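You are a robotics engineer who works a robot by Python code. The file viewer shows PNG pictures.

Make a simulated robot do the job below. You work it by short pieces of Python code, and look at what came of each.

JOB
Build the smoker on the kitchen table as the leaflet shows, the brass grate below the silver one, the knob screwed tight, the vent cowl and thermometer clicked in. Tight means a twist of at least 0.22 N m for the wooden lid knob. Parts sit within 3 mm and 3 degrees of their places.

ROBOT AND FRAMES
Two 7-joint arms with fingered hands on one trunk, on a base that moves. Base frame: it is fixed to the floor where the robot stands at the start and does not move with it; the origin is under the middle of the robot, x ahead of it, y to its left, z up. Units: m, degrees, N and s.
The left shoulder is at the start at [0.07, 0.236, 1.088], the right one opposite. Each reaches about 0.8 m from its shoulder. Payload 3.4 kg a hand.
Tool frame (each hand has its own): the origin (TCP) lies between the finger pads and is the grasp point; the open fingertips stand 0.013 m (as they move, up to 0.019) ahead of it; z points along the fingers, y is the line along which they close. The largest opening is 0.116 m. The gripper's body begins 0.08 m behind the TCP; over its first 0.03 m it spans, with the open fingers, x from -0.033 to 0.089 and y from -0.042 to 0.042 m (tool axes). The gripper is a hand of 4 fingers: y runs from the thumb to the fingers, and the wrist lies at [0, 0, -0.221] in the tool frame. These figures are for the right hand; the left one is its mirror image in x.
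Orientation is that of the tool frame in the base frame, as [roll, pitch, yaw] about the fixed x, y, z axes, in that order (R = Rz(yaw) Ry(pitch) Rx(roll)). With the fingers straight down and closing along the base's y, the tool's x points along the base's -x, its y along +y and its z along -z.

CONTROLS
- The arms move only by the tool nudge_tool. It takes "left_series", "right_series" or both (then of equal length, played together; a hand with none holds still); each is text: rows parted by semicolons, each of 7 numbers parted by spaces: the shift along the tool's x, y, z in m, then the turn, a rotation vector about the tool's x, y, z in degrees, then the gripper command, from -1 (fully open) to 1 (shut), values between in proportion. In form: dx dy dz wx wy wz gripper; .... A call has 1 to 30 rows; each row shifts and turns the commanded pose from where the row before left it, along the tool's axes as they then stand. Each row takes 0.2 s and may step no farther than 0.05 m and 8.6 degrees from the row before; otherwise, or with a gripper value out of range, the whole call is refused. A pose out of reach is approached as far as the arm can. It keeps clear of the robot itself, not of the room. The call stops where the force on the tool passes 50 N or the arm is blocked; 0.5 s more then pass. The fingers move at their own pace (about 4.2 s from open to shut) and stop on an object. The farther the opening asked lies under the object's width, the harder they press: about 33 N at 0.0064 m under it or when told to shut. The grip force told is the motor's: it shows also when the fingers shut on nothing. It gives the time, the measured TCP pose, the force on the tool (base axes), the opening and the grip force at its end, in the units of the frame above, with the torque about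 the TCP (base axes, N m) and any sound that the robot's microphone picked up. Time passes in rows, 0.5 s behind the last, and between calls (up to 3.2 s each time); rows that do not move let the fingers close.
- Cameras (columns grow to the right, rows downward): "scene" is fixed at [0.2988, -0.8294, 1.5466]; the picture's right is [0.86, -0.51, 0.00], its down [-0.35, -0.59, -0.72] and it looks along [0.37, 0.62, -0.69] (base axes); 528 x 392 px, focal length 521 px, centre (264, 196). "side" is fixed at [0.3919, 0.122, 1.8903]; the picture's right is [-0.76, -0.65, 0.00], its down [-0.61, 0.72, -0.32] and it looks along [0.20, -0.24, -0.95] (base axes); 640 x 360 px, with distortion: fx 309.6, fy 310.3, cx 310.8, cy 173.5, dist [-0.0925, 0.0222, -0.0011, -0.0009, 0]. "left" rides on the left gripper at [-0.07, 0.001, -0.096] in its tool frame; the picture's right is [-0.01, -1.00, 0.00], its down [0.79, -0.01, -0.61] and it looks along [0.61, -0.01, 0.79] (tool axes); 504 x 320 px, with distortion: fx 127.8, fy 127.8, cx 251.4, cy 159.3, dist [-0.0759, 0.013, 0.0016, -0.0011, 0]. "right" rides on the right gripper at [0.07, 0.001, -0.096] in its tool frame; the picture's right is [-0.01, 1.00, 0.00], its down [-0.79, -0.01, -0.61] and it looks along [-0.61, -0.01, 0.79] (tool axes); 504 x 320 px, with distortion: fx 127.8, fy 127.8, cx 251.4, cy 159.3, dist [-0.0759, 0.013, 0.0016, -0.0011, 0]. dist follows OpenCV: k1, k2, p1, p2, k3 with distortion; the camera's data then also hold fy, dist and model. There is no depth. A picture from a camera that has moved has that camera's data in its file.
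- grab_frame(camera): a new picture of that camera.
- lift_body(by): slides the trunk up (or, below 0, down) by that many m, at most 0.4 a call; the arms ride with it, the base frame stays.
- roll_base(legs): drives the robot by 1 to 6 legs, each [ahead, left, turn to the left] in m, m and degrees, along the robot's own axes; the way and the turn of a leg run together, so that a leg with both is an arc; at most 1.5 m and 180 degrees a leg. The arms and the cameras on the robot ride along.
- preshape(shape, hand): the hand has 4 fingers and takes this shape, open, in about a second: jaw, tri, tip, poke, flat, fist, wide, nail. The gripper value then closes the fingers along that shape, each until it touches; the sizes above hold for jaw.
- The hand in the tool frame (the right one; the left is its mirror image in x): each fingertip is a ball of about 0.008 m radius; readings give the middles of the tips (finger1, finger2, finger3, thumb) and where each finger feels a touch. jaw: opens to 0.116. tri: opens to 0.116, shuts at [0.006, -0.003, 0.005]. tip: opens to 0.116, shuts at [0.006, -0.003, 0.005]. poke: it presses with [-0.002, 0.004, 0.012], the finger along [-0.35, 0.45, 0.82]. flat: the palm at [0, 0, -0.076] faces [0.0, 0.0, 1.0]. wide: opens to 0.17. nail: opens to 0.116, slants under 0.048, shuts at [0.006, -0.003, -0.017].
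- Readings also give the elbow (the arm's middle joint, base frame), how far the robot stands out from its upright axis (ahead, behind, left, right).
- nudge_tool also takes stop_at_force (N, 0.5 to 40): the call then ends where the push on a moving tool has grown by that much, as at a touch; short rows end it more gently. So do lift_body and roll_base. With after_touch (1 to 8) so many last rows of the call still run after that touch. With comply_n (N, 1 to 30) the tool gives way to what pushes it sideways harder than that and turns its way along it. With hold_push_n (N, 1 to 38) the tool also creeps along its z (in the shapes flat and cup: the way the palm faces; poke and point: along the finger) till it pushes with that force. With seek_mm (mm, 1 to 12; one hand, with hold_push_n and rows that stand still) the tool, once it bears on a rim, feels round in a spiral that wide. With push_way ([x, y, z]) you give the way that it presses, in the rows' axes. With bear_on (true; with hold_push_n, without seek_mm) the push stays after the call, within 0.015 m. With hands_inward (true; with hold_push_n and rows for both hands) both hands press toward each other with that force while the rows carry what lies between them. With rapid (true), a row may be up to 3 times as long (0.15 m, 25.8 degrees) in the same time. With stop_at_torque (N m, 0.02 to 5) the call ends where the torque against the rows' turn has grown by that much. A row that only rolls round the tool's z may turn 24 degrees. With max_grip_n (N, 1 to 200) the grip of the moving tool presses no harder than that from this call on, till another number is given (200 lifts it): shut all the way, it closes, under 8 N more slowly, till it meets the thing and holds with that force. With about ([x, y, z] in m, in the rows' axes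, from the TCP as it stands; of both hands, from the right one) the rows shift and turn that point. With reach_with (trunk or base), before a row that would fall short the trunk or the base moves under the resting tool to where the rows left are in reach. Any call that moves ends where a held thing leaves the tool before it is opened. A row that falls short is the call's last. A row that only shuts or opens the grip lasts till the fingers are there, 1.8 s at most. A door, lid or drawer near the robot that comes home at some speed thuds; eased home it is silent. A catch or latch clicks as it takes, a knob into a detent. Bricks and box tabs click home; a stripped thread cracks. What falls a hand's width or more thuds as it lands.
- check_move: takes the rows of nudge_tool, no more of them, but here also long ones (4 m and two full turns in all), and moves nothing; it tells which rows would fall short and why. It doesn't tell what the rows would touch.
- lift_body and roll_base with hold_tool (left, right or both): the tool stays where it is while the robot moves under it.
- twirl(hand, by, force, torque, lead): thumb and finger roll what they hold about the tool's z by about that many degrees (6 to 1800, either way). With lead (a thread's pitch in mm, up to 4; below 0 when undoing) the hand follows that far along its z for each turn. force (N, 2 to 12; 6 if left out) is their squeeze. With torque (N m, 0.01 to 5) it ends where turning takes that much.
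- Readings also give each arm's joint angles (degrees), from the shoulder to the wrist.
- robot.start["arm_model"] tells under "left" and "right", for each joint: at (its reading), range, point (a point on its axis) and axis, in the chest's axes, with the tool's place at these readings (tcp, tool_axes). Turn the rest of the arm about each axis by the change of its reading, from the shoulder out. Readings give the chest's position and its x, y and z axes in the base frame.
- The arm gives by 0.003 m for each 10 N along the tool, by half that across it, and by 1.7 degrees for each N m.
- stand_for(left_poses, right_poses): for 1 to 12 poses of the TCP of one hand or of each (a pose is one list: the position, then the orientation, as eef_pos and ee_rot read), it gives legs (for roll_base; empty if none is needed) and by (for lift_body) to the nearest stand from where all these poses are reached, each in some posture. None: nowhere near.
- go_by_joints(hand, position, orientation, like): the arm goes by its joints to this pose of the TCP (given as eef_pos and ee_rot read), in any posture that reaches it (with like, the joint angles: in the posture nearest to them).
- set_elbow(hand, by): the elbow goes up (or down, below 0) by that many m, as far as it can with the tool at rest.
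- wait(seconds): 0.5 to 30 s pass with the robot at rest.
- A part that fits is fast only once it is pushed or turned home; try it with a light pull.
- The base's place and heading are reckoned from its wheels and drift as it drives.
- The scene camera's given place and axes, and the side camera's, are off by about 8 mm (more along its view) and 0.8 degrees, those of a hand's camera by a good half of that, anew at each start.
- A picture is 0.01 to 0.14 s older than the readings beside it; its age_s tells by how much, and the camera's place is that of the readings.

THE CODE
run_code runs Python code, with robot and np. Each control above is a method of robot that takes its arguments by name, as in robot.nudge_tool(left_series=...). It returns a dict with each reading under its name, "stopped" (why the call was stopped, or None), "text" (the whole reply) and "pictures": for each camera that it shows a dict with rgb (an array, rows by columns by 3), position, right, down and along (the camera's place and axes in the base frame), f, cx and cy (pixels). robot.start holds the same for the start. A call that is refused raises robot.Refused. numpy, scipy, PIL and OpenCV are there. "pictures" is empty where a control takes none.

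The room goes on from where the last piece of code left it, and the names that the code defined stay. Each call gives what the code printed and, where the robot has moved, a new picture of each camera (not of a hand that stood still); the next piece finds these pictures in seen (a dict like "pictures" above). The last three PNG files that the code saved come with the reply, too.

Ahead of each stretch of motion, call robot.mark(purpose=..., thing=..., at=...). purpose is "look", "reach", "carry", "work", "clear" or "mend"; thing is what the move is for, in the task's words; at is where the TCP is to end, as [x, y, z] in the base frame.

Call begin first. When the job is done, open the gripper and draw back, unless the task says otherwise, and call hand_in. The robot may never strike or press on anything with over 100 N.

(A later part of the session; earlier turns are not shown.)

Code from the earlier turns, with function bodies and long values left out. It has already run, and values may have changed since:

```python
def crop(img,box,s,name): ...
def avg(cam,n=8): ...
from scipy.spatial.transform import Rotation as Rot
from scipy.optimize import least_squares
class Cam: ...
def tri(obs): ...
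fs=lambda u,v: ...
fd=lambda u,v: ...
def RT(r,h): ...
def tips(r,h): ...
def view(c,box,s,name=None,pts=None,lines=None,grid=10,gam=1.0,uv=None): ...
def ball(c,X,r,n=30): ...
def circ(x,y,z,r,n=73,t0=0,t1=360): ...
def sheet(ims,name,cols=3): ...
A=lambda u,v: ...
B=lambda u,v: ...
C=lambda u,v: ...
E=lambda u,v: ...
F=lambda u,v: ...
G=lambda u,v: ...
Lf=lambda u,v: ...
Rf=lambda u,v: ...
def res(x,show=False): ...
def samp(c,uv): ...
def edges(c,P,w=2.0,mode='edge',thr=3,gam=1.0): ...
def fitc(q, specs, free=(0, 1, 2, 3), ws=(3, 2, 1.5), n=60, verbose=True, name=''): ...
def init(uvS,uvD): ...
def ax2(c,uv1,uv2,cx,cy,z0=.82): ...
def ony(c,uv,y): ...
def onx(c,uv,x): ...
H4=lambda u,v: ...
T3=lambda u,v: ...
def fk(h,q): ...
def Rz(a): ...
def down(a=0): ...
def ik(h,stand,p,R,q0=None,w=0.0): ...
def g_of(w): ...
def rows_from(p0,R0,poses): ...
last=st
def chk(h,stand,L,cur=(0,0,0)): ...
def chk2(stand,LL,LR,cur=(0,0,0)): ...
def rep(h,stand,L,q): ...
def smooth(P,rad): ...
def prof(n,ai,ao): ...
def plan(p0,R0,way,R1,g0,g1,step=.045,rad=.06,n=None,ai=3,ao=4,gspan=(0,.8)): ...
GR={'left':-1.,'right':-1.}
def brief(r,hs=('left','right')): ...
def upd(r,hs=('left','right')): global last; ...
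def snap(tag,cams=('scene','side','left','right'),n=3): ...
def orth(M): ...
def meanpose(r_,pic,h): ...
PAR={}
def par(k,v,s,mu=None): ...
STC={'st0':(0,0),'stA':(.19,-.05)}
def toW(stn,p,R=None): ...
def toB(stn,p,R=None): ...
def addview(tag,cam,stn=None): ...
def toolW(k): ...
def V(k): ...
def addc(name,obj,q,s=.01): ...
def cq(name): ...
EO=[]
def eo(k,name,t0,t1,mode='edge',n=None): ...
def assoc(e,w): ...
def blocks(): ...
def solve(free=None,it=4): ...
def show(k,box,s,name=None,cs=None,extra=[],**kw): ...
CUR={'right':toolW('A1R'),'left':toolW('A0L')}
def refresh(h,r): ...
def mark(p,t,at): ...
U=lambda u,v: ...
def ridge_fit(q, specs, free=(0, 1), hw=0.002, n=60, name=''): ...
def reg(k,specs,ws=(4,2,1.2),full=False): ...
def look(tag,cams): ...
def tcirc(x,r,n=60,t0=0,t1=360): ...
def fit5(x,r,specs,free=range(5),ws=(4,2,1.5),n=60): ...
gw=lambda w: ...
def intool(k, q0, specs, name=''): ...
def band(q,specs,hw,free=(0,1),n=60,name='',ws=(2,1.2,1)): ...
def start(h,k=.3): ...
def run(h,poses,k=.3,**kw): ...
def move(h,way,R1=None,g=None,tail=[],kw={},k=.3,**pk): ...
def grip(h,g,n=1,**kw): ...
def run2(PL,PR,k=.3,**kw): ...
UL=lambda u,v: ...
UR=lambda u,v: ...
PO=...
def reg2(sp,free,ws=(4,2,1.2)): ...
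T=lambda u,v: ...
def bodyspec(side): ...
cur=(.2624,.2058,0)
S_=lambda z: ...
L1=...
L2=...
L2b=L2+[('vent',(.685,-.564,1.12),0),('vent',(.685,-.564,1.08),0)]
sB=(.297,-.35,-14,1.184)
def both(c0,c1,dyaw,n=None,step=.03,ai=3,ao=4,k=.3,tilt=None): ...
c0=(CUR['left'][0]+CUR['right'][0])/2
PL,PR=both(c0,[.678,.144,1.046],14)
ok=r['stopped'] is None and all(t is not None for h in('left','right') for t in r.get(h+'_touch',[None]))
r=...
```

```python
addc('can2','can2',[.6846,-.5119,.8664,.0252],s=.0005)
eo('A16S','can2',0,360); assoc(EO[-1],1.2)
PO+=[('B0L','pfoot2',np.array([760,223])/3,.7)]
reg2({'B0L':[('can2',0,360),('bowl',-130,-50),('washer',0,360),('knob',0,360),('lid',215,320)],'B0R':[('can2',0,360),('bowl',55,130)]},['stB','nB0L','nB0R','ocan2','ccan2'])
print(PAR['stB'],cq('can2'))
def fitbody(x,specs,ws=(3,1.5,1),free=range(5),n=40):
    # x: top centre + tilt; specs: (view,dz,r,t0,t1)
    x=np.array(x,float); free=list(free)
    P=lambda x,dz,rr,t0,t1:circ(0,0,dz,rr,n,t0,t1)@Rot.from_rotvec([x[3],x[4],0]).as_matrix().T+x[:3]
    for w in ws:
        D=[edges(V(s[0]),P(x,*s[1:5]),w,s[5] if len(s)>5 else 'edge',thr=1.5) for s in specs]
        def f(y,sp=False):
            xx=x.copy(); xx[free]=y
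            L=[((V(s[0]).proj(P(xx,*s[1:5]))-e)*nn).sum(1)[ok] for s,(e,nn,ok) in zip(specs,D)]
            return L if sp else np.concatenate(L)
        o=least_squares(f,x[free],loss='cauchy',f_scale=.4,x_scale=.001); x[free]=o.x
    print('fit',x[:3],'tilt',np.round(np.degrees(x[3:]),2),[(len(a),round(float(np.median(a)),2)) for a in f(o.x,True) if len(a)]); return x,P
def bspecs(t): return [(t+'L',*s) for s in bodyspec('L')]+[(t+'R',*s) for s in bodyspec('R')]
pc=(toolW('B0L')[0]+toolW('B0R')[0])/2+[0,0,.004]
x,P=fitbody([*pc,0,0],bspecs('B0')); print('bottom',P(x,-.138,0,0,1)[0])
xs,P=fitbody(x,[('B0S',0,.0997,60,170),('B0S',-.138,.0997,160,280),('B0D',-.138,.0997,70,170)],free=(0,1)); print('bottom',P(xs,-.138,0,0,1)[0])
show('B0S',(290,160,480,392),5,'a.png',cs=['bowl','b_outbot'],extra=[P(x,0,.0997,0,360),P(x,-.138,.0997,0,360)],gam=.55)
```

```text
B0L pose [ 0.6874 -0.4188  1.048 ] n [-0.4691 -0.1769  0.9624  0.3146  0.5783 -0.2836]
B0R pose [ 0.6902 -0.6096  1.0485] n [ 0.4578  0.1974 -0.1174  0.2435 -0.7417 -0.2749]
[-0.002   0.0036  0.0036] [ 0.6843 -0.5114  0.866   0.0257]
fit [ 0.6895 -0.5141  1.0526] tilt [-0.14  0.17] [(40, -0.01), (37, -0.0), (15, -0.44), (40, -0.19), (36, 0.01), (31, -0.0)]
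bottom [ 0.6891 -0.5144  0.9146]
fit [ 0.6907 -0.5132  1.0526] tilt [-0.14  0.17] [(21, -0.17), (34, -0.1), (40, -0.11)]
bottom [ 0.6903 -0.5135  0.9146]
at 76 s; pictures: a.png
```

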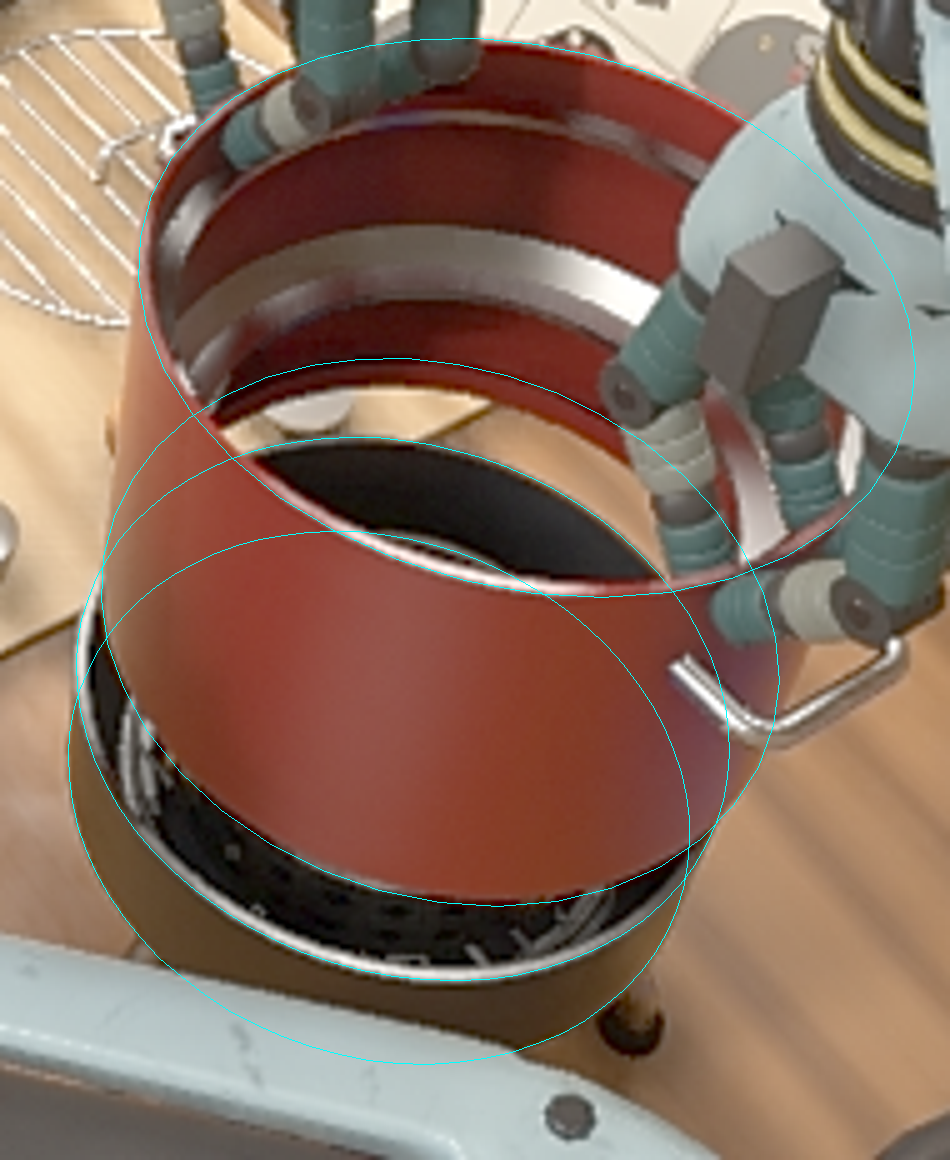

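```python
CUR['left']=toolW('B0L'); CUR['right']=toolW('B0R')
c0=(CUR['left'][0]+CUR['right'][0])/2
d=np.r_[PAR['obowl']-[.6897,-.514],-.0315]
PL,PR=both(c0,c0+d,-.6,n=6)
PL=[(p+[0,.0006*(i+1)/6,0],R,g) for i,(p,R,g) in enumerate(PL)]; PR=[(p-[0,.0006*(i+1)/6,0],R,g) for i,(p,R,g) in enumerate(PR)]
mark('carry','smoker body',[.685,-.6076,1.008])
r=run2(PL,PR)
def meas(t,xg):
    look(t,('scene','side','left','right'))
    reg2({t+'L':[('can2',0,360),('washer',0,360),('knob',0,360),('lid',215,320)],t+'R':[('can2',0,360)]},['stB','n'+t+'L','n'+t+'R'],ws=(3,1.5))
    x,P=fitbody(xg,bspecs(t)); b1=P(x,-.138,0,0,1)[0]
    xs,P=fitbody(x,[(t+'S',0,.0997,60,170),(t+'S',-.138,.0997,160,280),(t+'D',-.138,.0997,70,170)],free=(0,1),ws=(1.5,1)); b2=P(xs,-.138,0,0,1)[0]
    print('bottom',b1,b2,'bowl',PAR['obowl'])
    show(t+'S',(290,180,480,392),6,'a.png',cs=['bowl','b_outbot'],extra=[P(xs,0,.0997,0,360),P(xs,-.138,.0997,0,360)],gam=.55)
    view(V(t+'S'),(290,270,450,392),8,'b.png',gam=.55,grid=0)
    return x,b1,b2
x,b1,b2=meas('B1',x+np.r_[d,0,0])
```

```text
t 77.5 stopped: None
  left {'eef_pos': [0.6862, -0.4196, 1.0161], 'ee_rot': [179.7, -0.2, 179.9], 'ft_force': [0.7, 3.6, -2.7], 'ft_torque': [-0.02, -0.04, 0.01], 'grip_width': 0.0, 'finger_force': 20.6, 'shape': 'jaw', 'fingertips': [[-0.0202, 0.0068, 0.0037], [0.0186, 0.007, 0.0044], [0.0188, -0.0065, 0.0035], [-0.0185, -0.0066, 0.0039]], 'touch': [[-0.0187, 0.0024, 0.004], [0.0181, 0.0018, 0.004], [0.0196, -0.0006, 0.0044], [-0.0191, -0.0005, 0.0041]], 'joint angles': [109.6, 24.5, -99.7, 108.6, -73.5, 83.4, 4.8], 'elbow': [0.6807, -0.1163, 1.265]}
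  right {'eef_pos': [0.6855, -0.6112, 1.0183], 'ee_rot': [-179.9, -0.1, -0.1], 'ft_force': [0.3, -5.5, -2.9], 'ft_torque': [-0.05, 0.0, 0.0], 'grip_width': 0.0003, 'finger_force': 20.1, 'shape': 'wide', 'fingertips': [[0.0183, 0.007, 0.0039], [-0.019, 0.0058, 0.004], [-0.0188, -0.0072, 0.0033], [0.0186, -0.0074, 0.004]], 'touch': [[0.0178, 0.0013, 0.0048], [-0.0178, 0.0019, 0.0041], [-0.0196, -0.0019, 0.0037], [0.0196, -0.0018, 0.0033]], 'joint angles': [102.9, 47.1, -94.4, 111.2, -80.1, 91.4, -39.5], 'elbow': [0.4658, -0.8269, 1.2223]}
   {"left joints allow a turn about the tool's z of": [180.0, -210.0], "right joints allow a turn about the tool's z of": [210.0, -130.0], 'robot x, y, heading': [0.2996, -0.3595, -13.0], 'chest position': [0.3036, -0.3585, 1.1838]}
  W left [ 0.6841 -0.415   1.0161] [ 179.75   -0.1  -179.92]
  err mm [ 0.3  0.8 -0.4]
  W right [ 0.6843 -0.6063  1.018 ] [-179.94   -0.15    0.17]
  err mm [-0.2  1.6  1. ]
B1L pose [ 0.6838 -0.4159  1.0171] n [-0.2314 -0.8336  0.9456 -0.4609  0.1026 -0.1768]
B1R pose [ 0.6846 -0.6065  1.0177] n [ 0.2948 -0.1172 -0.252  -0.2441 -0.3335 -0.1748]
fit [ 0.6847 -0.5113  1.0218] tilt [-0.53  0.08] [(40, -0.1), (39, 0.09), (24, -0.18), (40, -0.09), (38, 0.01), (30, 0.0)]
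fit [ 0.6861 -0.5104  1.0218] tilt [-0.53  0.08] [(27, 0.1), (39, -0.05), (40, -0.3)]
bottom [ 0.6845 -0.5125  0.8838] [ 0.6859 -0.5117  0.8838] bowl [ 0.685  -0.5116]
at 77 s; pictures: scene, right, left, side, a.png, b.png
```

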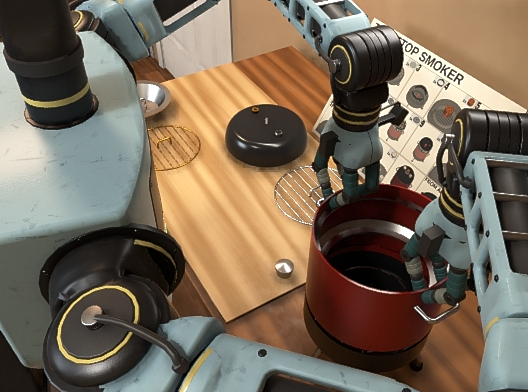

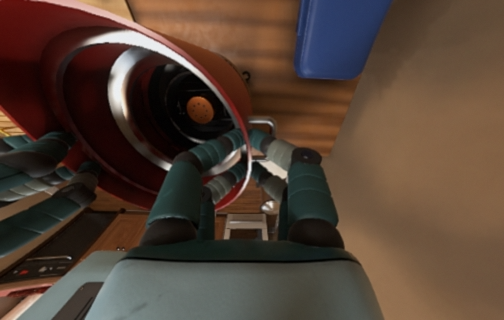

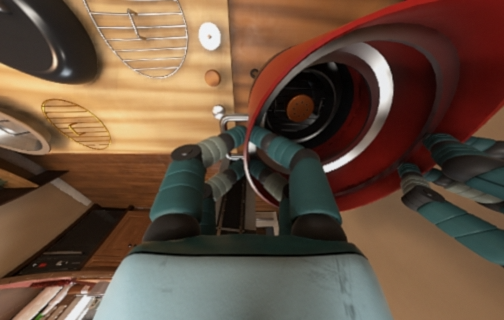

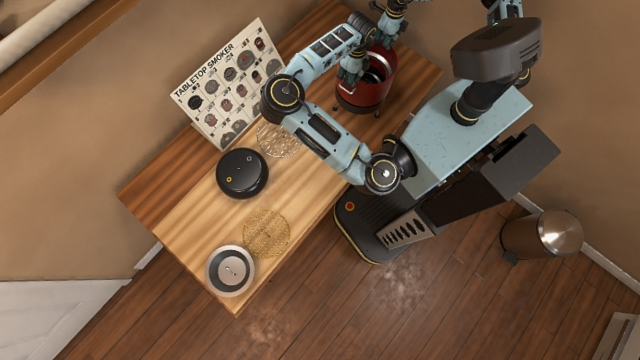

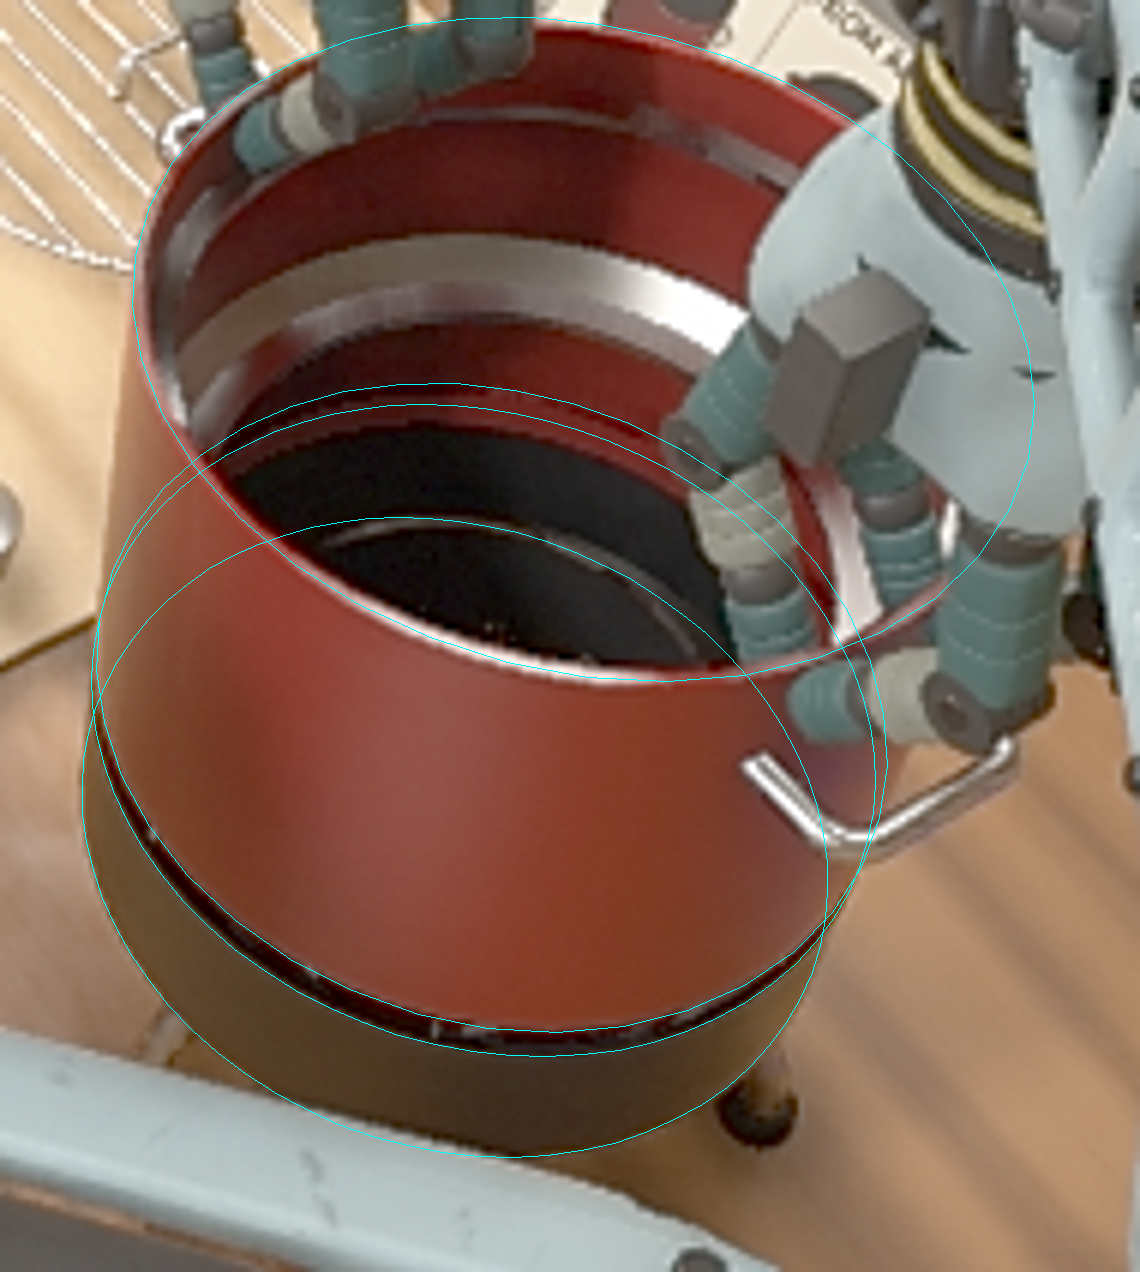

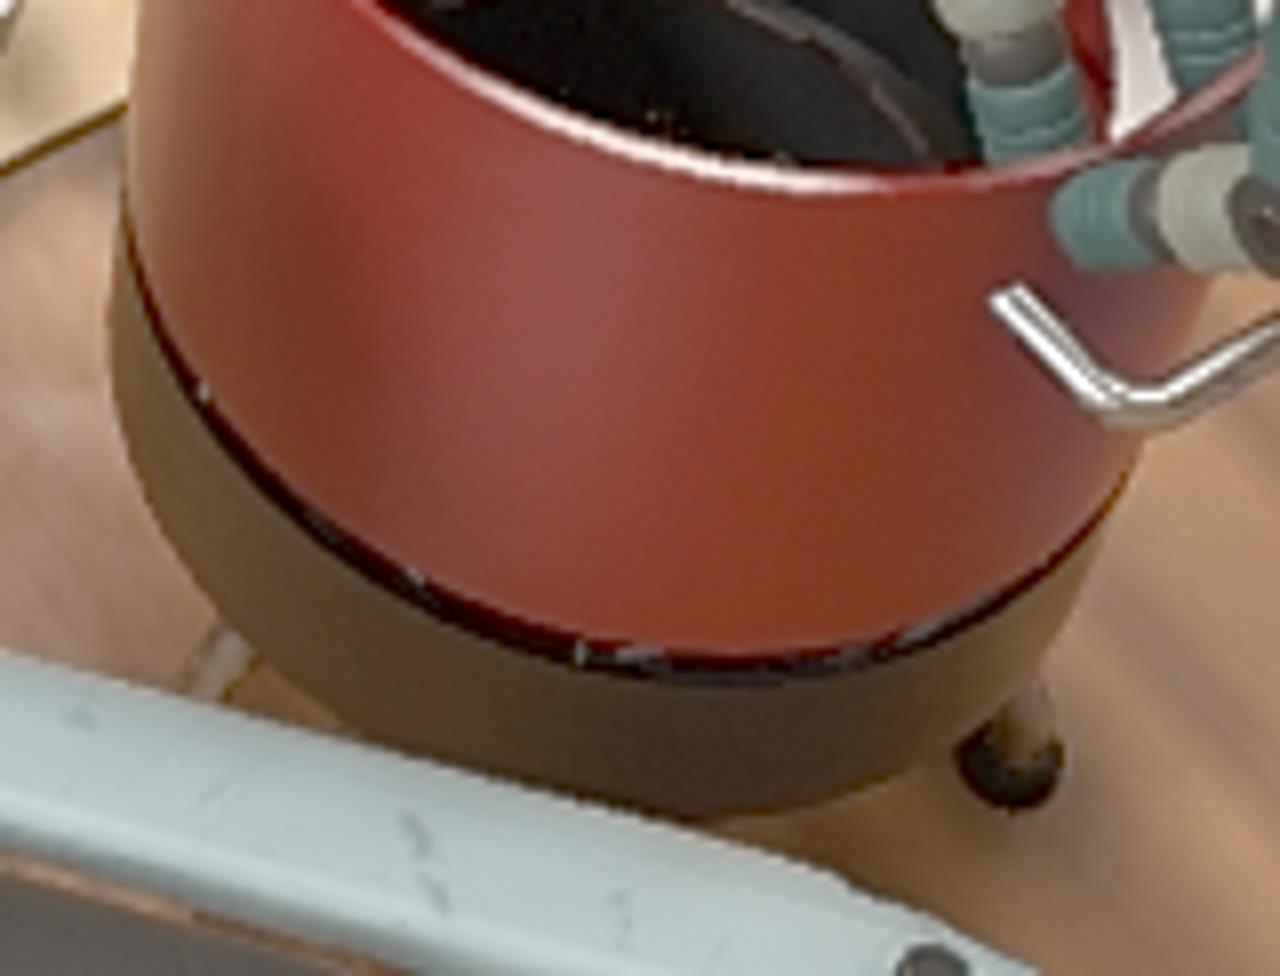

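```python
CUR['left']=toolW('B1L'); CUR['right']=toolW('B1R')
c0=(CUR['left'][0]+CUR['right'][0])/2
PL,PR=both(c0,c0+[0,.0004,-.0118],0,n=5)
mark('carry','smoker body',PR[-1][0])
r=run2(PL,PR,stop_at_force=5)
x,b1,b2=meas('B2',x+[0,0,-.01,0,0])
```

```text
t 78.9 stopped: None
  left {'eef_pos': [0.685, -0.4204, 1.0044], 'ee_rot': [179.7, -0.2, 179.9], 'ft_force': [0.0, 4.5, -2.3], 'ft_torque': [0.02, -0.03, 0.04], 'grip_width': 0.0, 'finger_force': 19.7, 'shape': 'jaw', 'fingertips': [[-0.0202, 0.0068, 0.0037], [0.0186, 0.007, 0.0044], [0.0188, -0.0065, 0.0035], [-0.0177, -0.0065, 0.0042]], 'touch': [[-0.018, 0.0017, 0.0046], [0.0176, 0.0024, 0.0044], [0.0192, -0.0013, 0.0036], [-0.0189, -0.001, 0.0043]], 'joint angles': [108.7, 24.6, -100.6, 109.2, -74.8, 82.3, 5.3], 'elbow': [0.6833, -0.1174, 1.2604]}
  right {'eef_pos': [0.6864, -0.612, 1.0043], 'ee_rot': [-179.9, 0.0, -0.1], 'ft_force': [0.4, -4.6, -2.8], 'ft_torque': [0.02, 0.02, 0.0], 'grip_width': 0.0003, 'finger_force': 20.2, 'shape': 'wide', 'fingertips': [[0.0189, 0.0055, 0.0047], [-0.019, 0.0058, 0.004], [-0.0188, -0.0072, 0.0033], [0.018, -0.0069, 0.0047]], 'touch': [[0.0174, 0.0023, 0.0038], [-0.0181, 0.0022, 0.0051], [-0.0192, -0.0024, 0.0038], [0.0191, -0.0028, 0.0038]], 'joint angles': [101.6, 47.2, -95.1, 111.7, -81.5, 90.2, -39.2], 'elbow': [0.4685, -0.8233, 1.2219]}
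   {"left joints allow a turn about the tool's z of": [180.0, -200.0], "right joints allow a turn about the tool's z of": [210.0, -130.0], 'robot x, y, heading': [0.2996, -0.3595, -13.0], 'chest position': [0.3035, -0.3585, 1.1838]}
  W left [ 0.6829 -0.4159  1.0042] [ 179.74   -0.1  -179.9 ]
  err mm [-0.8 -0.5 -0.7]
  W right [ 0.6845 -0.6071  1.005 ] [-179.94   -0.06    0.16]
  err mm [-0.1 -0.  -0.4]
B2L pose [ 0.683  -0.4158  1.0054] n [ 0.106   0.1321  1.1953  0.5451 -0.4369  0.75  ]
B2R pose [ 0.6842 -0.6064  1.0053] n [-0.2719  0.6808  0.3511  0.8144  0.2337  0.1617]
fit [ 0.6843 -0.5117  1.0118] tilt [-0.82  0.09] [(2, -0.07), (24, 0.13), (23, 0.18), (40, 0.21), (40, -0.11), (28, 0.04)]
fit [ 0.6846 -0.5095  1.0118] tilt [-0.82  0.09] [(24, -0.31), (37, -0.02), (40, 0.09)]
bottom [ 0.6841 -0.5136  0.8738] [ 0.6844 -0.5115  0.8738] bowl [ 0.685  -0.5116]
at 79 s; pictures: scene, right, left, side, a.png, b.png
```

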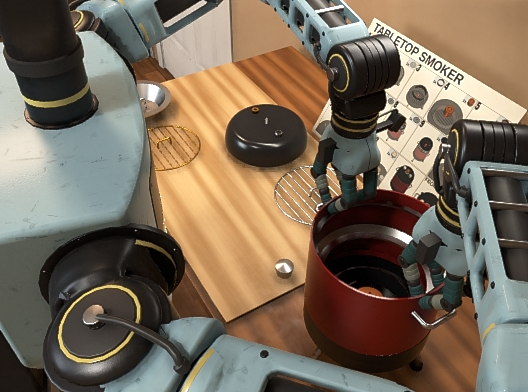

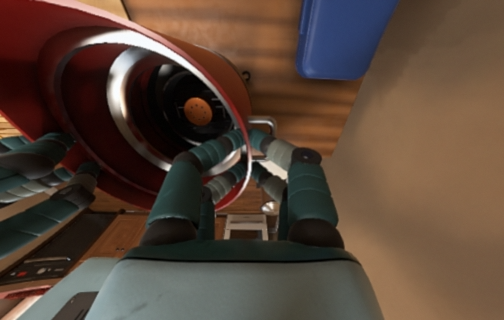

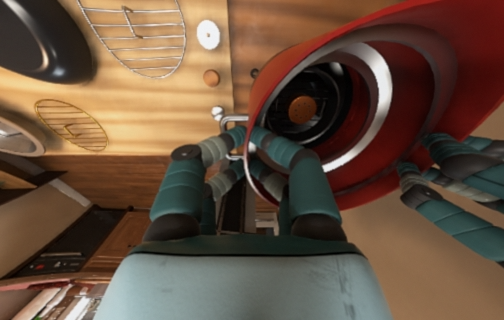

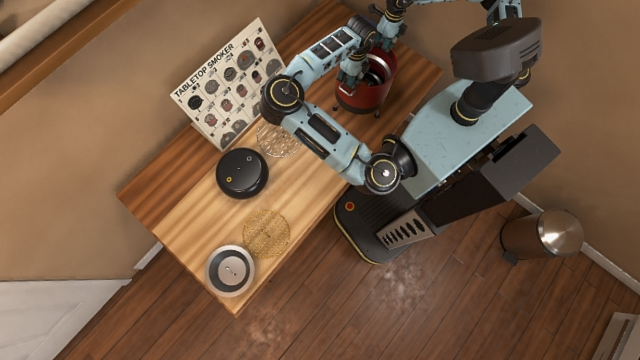

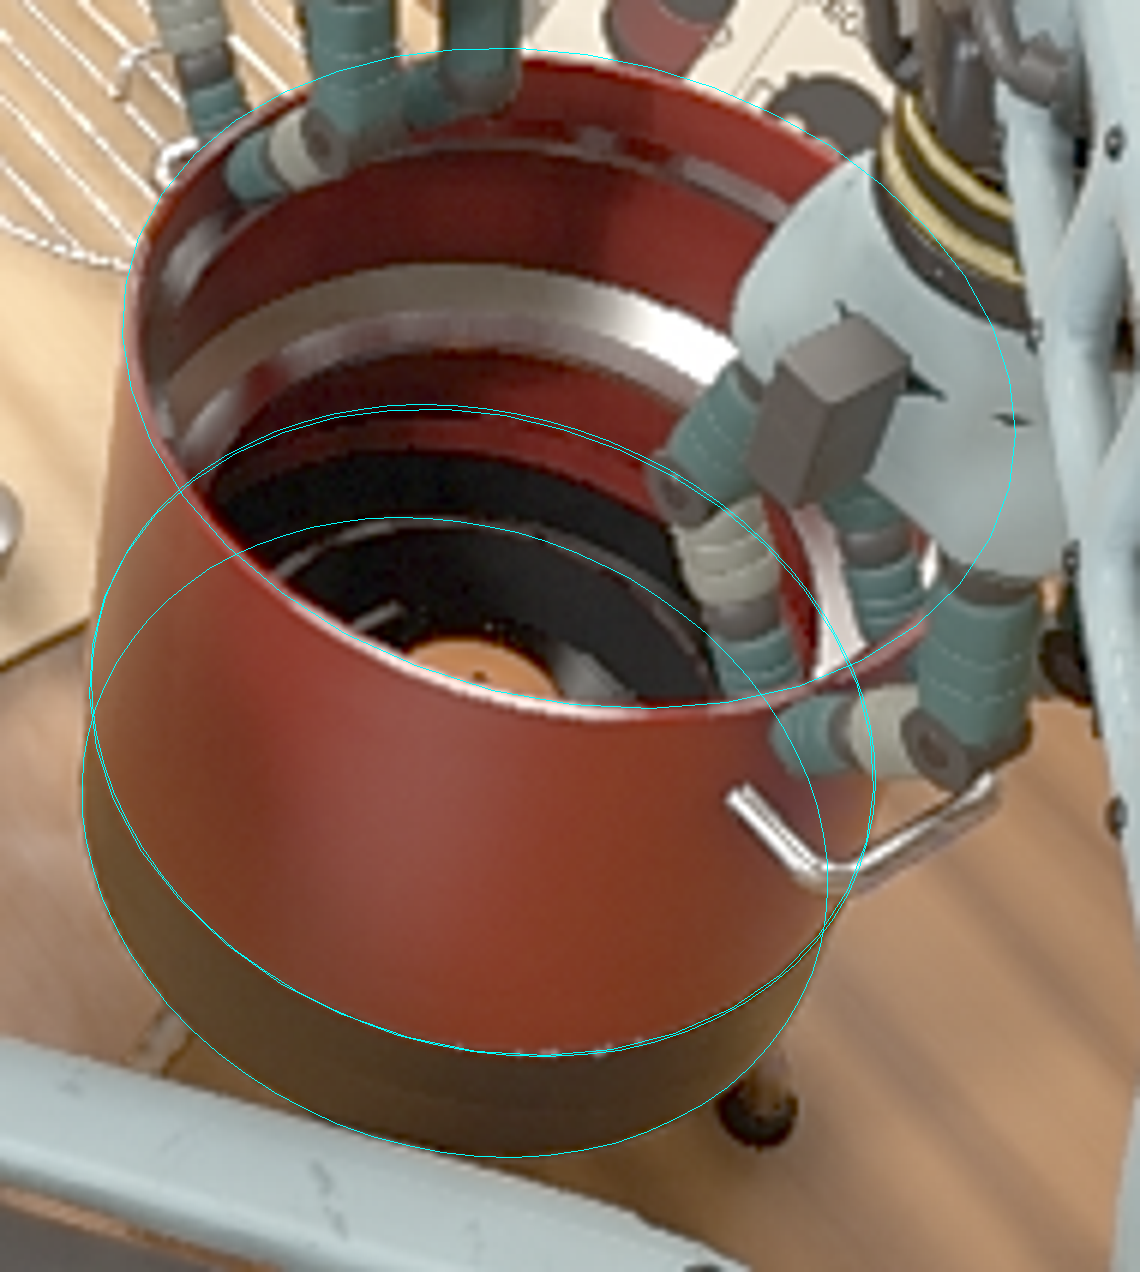

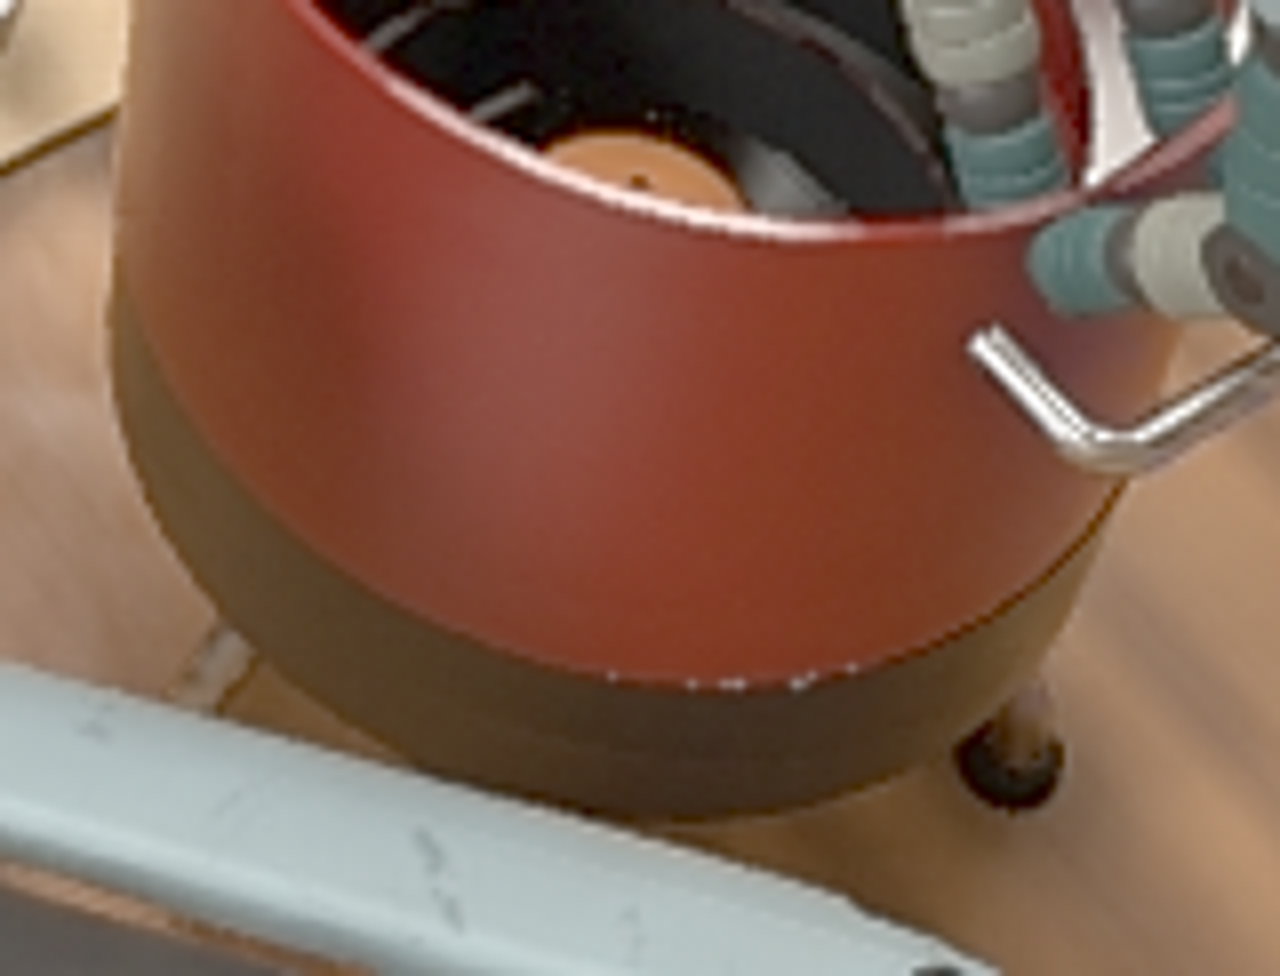

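```python
CUR['left']=toolW('B2L'); CUR['right']=toolW('B2R')
c0=(CUR['left'][0]+CUR['right'][0])/2
PL,PR=both(c0,c0+[.0005,0,-.0018],0,n=2)
mark('carry','smoker body',PR[-1][0])
r=run2(PL,PR)
mark('clear','smoker body',PR[-1][0])
r=run2([(*start('left',0),g_of(.016))],[(*start('right',0),gw(.016))],k=0)
pl,Rl=start('left'); pr,Rr=start('right')
tg=np.r_[PAR['opan'],.835]
PL=plan(pl,Rl,[pl+[0,0,.055],[.75,-.08,1.0],[tg[0],tg[1],.90],tg],down(0),GR['left'],g_of(.024),rad=[.03,.2,.04],step=.048,gspan=(.2,.6))
PR=plan(pr,Rr,[pr+[0,0,.055],[.63,-.81,1.04]],down(180),GR['right'],GR['right'],rad=.03,step=.04); PR+=[PR[-1]]*(len(PL)-len(PR))
t=robot.check_move(left_series=rows_from(pl,Rl,PL),right_series=rows_from(pr,Rr,PR))['text']; print(len(PL),t)
if t.startswith('every'):
    mark('reach','water pan',tg); r=run2(PL,PR)
    look('B3',('scene','side','left','right'))
    reg('B3L',[('pan',-110,110),('pani',-110,110),('pan',165,195)])
    show('B3L',(100,0,400,240),4,'a.png',gam=.8)
    show('B3S',(290,180,480,392),5,'b.png',cs=['bowl','b_outbot'],extra=[circ(*PAR['obowl'],1.009,.0997)],gam=.55)
```

```text
t 79.4 stopped: None
  left {'eef_pos': [0.6848, -0.4207, 1.0042], 'ee_rot': [179.7, -0.1, 179.9], 'ft_force': [-1.1, 7.8, 3.2], 'ft_torque': [0.01, 0.01, 0.01], 'grip_width': 0.0, 'finger_force': 20.0, 'shape': 'jaw', 'fingertips': [[-0.0202, 0.0068, 0.0037], [0.0186, 0.007, 0.0044], [0.0188, -0.0065, 0.0035], [-0.0177, -0.0065, 0.0042]], 'touch': [[-0.0178, 0.0015, 0.0037], [0.018, 0.0021, 0.0046], [0.0191, -0.0002, 0.0037], [-0.0183, -0.0007, 0.0048]], 'joint angles': [108.6, 24.5, -100.6, 109.2, -74.9, 82.2, 5.3], 'elbow': [0.6833, -0.1174, 1.2604]}
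  right {'eef_pos': [0.6862, -0.6121, 1.0039], 'ee_rot': [-179.9, -0.2, 0.1], 'ft_force': [1.0, -5.6, -3.5], 'ft_torque': [-0.03, -0.04, -0.01], 'grip_width': 0.0003, 'finger_force': 19.6, 'shape': 'wide', 'fingertips': [[0.0189, 0.0055, 0.0047], [-0.019, 0.0058, 0.004], [-0.0188, -0.0072, 0.0033], [0.018, -0.0069, 0.0047]], 'touch': [[0.018, 0.0013, 0.0031], [-0.0184, 0.0021, 0.0034], [-0.0187, -0.0018, 0.0033], [0.0186, -0.0022, 0.0044]], 'joint angles': [101.6, 47.3, -95.2, 111.7, -81.7, 90.1, -39.2], 'elbow': [0.4666, -0.8258, 1.2206]}
   {"left joints allow a turn about the tool's z of": [180.0, -200.0], "right joints allow a turn about the tool's z of": [210.0, -130.0], 'robot x, y, heading': [0.2996, -0.3595, -13.0], 'chest position': [0.3019, -0.3592, 1.1835]}
  W left [ 0.6827 -0.4162  1.004 ] [ 179.74   -0.   -179.88]
  err mm [-1.3 -0.7  0.7]
  W right [ 0.6843 -0.6072  1.0045] [-179.95   -0.2     0.27]
  err mm [-0.7 -0.4  1. ]
t 80.7 stopped: None
  left {'eef_pos': [0.6854, -0.4215, 1.0026], 'ee_rot': [179.8, -0.1, 179.9], 'ft_force': [-0.5, -0.6, -1.0], 'mean force': [-0.38, 2.15, 2.31], 'ft_torque': [-0.01, -0.02, 0.01], 'grip_width': 0.0169, 'finger_force': 0.1, 'shape': 'jaw', 'fingertips': [[-0.0186, 0.0158, 0.004], [0.0194, 0.016, 0.0047], [0.0197, -0.0154, 0.0051], [-0.018, -0.0163, 0.005]], 'joint angles': [108.3, 24.1, -100.8, 108.8, -75.1, 81.9, 5.2], 'elbow': [0.682, -0.1207, 1.2585]}
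  right {'eef_pos': [0.6852, -0.6113, 1.005], 'ee_rot': [-179.8, -0.2, 0.1], 'ft_force': [0.7, 0.3, -0.2], 'mean force': [-0.11, -1.52, -0.35], 'ft_torque': [0.02, 0.03, 0.01], 'grip_width': 0.0184, 'finger_force': 0.0, 'shape': 'wide', 'fingertips': [[0.019, 0.0155, 0.004], [-0.019, 0.0149, 0.0035], [-0.0188, -0.0159, 0.0037], [0.0175, -0.0164, 0.0037]], 'joint angles': [101.5, 47.1, -95.2, 111.6, -81.7, 90.0, -39.3], 'elbow': [0.4678, -0.8266, 1.2203]}
   {"left joints allow a turn about the tool's z of": [180.0, -200.0], "right joints allow a turn about the tool's z of": [210.0, -130.0], 'robot x, y, heading': [0.2996, -0.3596, -13.0], 'chest position': [0.3018, -0.3591, 1.1834]}
  W left [ 0.6838 -0.4166  1.0025] [ 179.84   -0.07 -179.89]
  err mm [-0.3 -1.  -0.7]
  W right [ 0.6843 -0.6058  1.0046] [-179.91   -0.21    0.36]
  err mm [-0.6  1.   1.1]
21 every row is in reach
left fingertips at the last pose, as now bent (base frame): [[0.628, 0.311, 0.828], [0.59, 0.312, 0.827], [0.59, 0.28, 0.827], [0.627, 0.279, 0.827]]
right fingertips at the last pose, as now bent (base frame): [[0.649, -0.831, 1.036], [0.611, -0.83, 1.036], [0.612, -0.798, 1.036], [0.649, -0.799, 1.036]]
t 86.2 stopped: None
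  left {'eef_pos': [0.6078, 0.2964, 0.8323], 'ee_rot': [-180.0, -0.1, 180.0], 'ft_force': [-0.5, 0.0, -0.6], 'ft_torque': [-0.03, 0.02, 0.0], 'grip_width': 0.0229, 'finger_force': 0.1, 'shape': 'jaw', 'fingertips': [[-0.019, 0.0203, 0.0054], [0.0188, 0.0203, 0.0042], [0.0187, -0.0202, 0.005], [-0.0174, -0.0197, 0.0049]], 'joint angles': [113.4, 122.8, -118.8, 74.1, -99.7, 78.5, -121.3], 'elbow': [0.3681, 0.1188, 1.122]}
  right {'eef_pos': [0.6313, -0.8124, 1.0409], 'ee_rot': [-180.0, 0.1, -0.4], 'ft_force': [0.1, -0.8, -0.8], 'ft_torque': [-0.01, 0.02, 0.0], 'grip_width': 0.0184, 'finger_force': 0.2, 'shape': 'wide', 'fingertips': [[0.019, 0.0155, 0.004], [-0.019, 0.0149, 0.0035], [-0.0188, -0.0159, 0.0037], [0.0175, -0.0164, 0.0037]], 'joint angles': [105.5, 76.9, -93.4, 107.3, -83.1, 100.2, -72.0], 'elbow': [0.3366, -0.8767, 1.2037]}
   {"left joints allow a turn about the tool's z of": [50.0, -300.0], "right joints allow a turn about the tool's z of": [240.0, -100.0], 'robot x, y, heading': [0.2996, -0.3595, -13.0], 'chest position': [0.2999, -0.3571, 1.1837]}
  W left [0.6035 0.3007 0.8316] [-179.98   -0.03 -179.84]
  err mm [-1.9  0.4 -3.4]
  W right [ 0.6304 -0.8086  1.0405] [180.     0.07  -0.18]
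  err mm [0.4 1.4 0.5]
B3L pose [0.605  0.3007 0.8321] n [ 1.5225 -0.0462  0.4912 -0.1327 -0.8564 -0.0075]
at 86 s; pictures: scene, right, left, side, a.png, b.png
```

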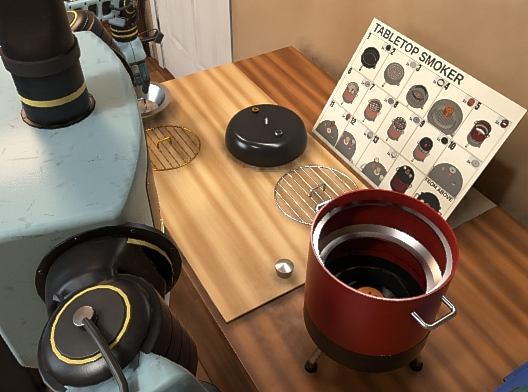

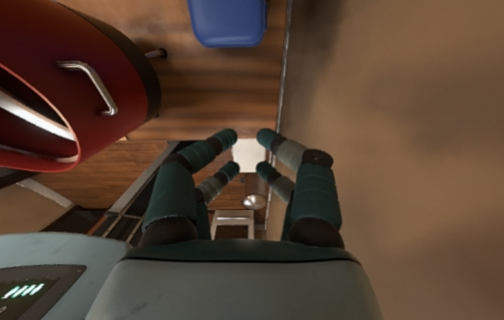

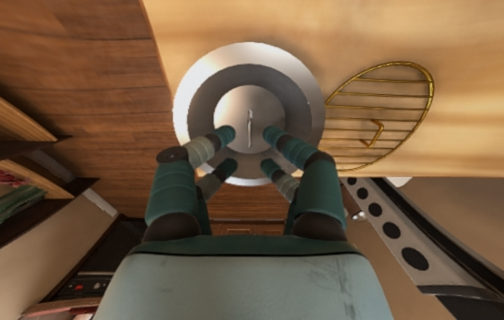

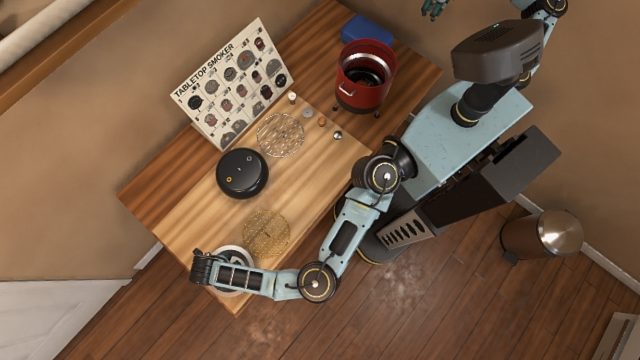

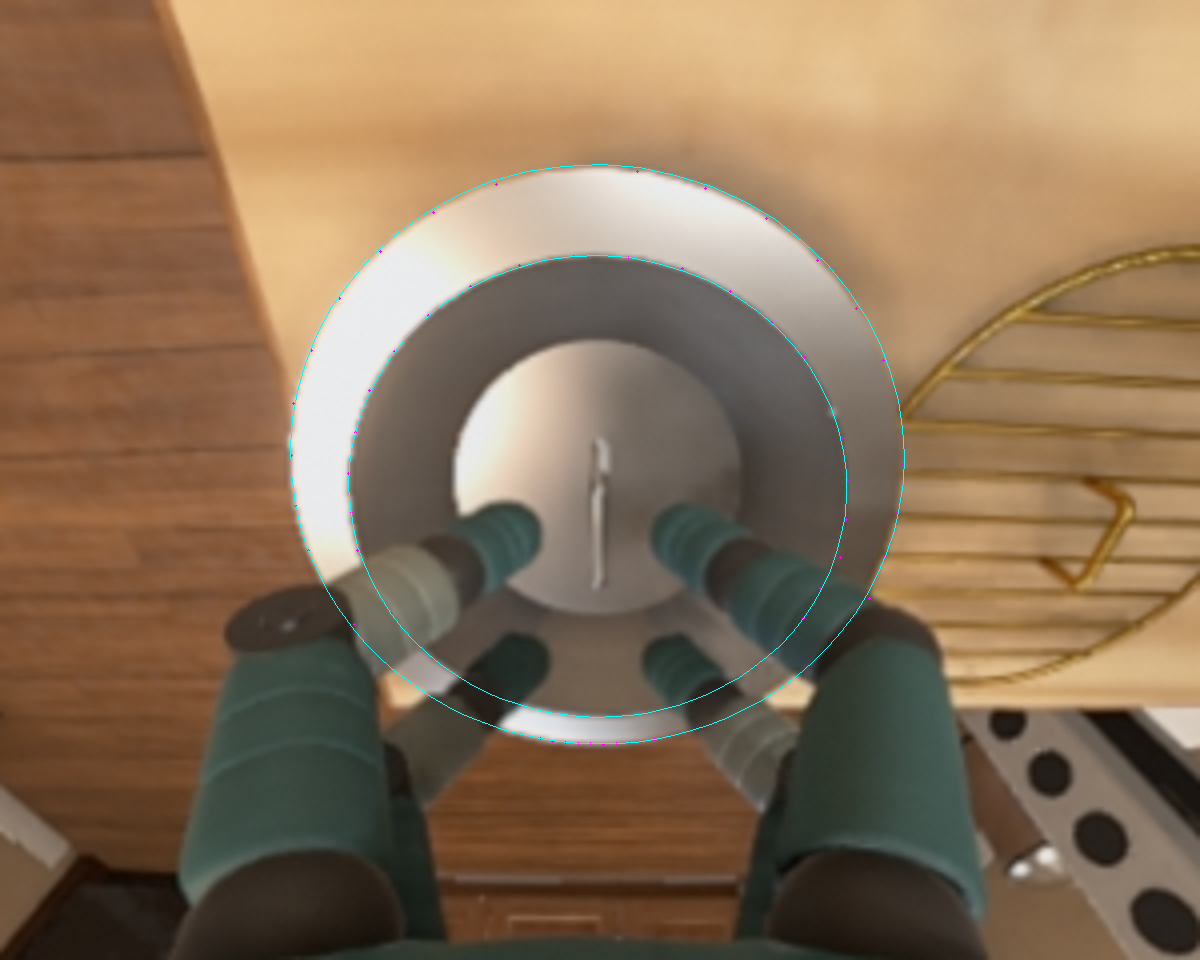

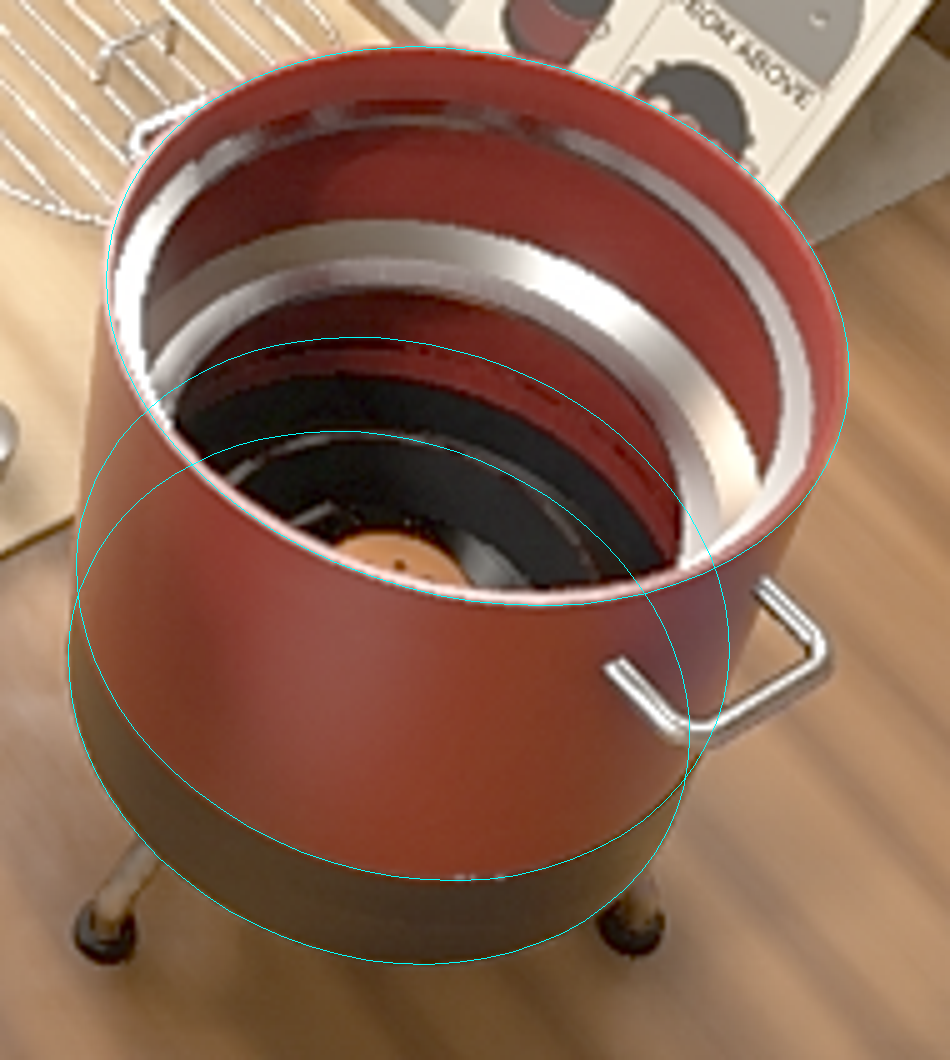

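```python
addc('body2','body2',[*PAR['obowl'],1.009,.0997],s=[.001,.0003])
addc('panf','pan',[*PAR['opan'],.7615,.05])
reg2({'B3S':[('body2',0,360,'edge',80)],'B3D':[('body2',-170,20)],'B3L':[('panf',-90,90),('panf',150,210)]},None,ws=(2,1.2))
for k in('left','stB','obody2','cbody2','obowl','cbowl','opan','cpan','cpanf'): print(k,PAR[k])
c=V('B3L'); U=lambda u,v:np.array([100+u/4,v/4])
print('handle',c.onz(U(598,487),.7905),c.onz(U(599,583),.7905),c.onz(U(598,441),cq('panf')[2]))
c=V('B3S'); U=lambda u,v:np.array([290+u/5,180+v/5]); a,b=c.onz(U(615,664),.976),c.onz(U(763,586),.976); print('body handle',a,b,(a+b)/2, c.onz(U(693,741),.976),c.onz(U(829,655),.976))
CUR['left']=toolW('B3L')
tg=np.r_[PAR['opan'],.7885]
mark('reach','water pan',tg)
r=move('left',[tg],down(0),g=g_of(.016),step=.015,k=.5)
look('B4',('left',))
reg('B4L',[('pan',-100,100),('pani',-100,100),('pan',165,195),('panf',-80,80)])
x0,y0=PAR['opan']; hl=np.array([[x0+.018,y0,.762],[x0+.018,y0,.7905],[x0-.018,y0,.7905],[x0-.018,y0,.762]])
show('B4L',(170,80,330,220),7,'a.png',gam=.8,extra=[hl]); print(PAR['opan'])
```

```text
B3L pose [0.605  0.3006 0.8318] n [ 0.1435 -0.0861  0.178  -0.3391 -0.3053 -0.0122]
left [ 0.0021  0.0005 -0.0006 -0.0062  0.004  -0.0016]
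stB [-0.0014  0.0037  0.0029]
obody2 [ 0.6856 -0.5115]
cbody2 [1.0091 0.0993]
obowl [ 0.6853 -0.5119]
cbowl [0.8743 0.0996]
opan [0.6051 0.3002]
cpan [0.797  0.0852]
cpanf [0.7603 0.0492]
handle [0.621  0.3004 0.7905] [0.5894 0.2999 0.7905] [0.6248 0.3007 0.7603]
body handle [ 0.6596 -0.6066  0.976 ] [ 0.7097 -0.6086  0.976 ] [ 0.6847 -0.6076  0.976 ] [ 0.661  -0.6335  0.976 ] [ 0.709  -0.6328  0.976 ]
t 87.6 stopped: None
  left {'eef_pos': [0.61, 0.2943, 0.7879], 'ee_rot': [-179.9, -0.2, 180.0], 'ft_force': [0.2, 0.5, -0.2], 'ft_torque': [-0.03, 0.03, -0.01], 'grip_width': 0.0153, 'finger_force': 0.2, 'shape': 'jaw', 'fingertips': [[-0.019, 0.0163, 0.0055], [0.0196, 0.0158, 0.0053], [0.019, -0.0158, 0.0049], [-0.0184, -0.016, 0.0052]], 'joint angles': [117.2, 120.3, -129.5, 68.7, -97.2, 71.0, -122.4], 'elbow': [0.3852, 0.1171, 1.1152]}
   {"left joints allow a turn about the tool's z of": [50.0, -300.0], 'robot x, y, heading': [0.2996, -0.3595, -13.0], 'chest position': [0.3, -0.357, 1.1838]}
  W left [0.6061 0.299  0.7874] [-179.91   -0.12 -179.9 ]
  err mm [ 1.  -1.2 -1.1]
B4L pose [0.6067 0.2999 0.7876] n [ 0.5536  0.9203  0.1693 -0.1713 -1.3584 -0.0081]
[0.6051 0.3002]
at 88 s; pictures: scene, left, side, a.png
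```

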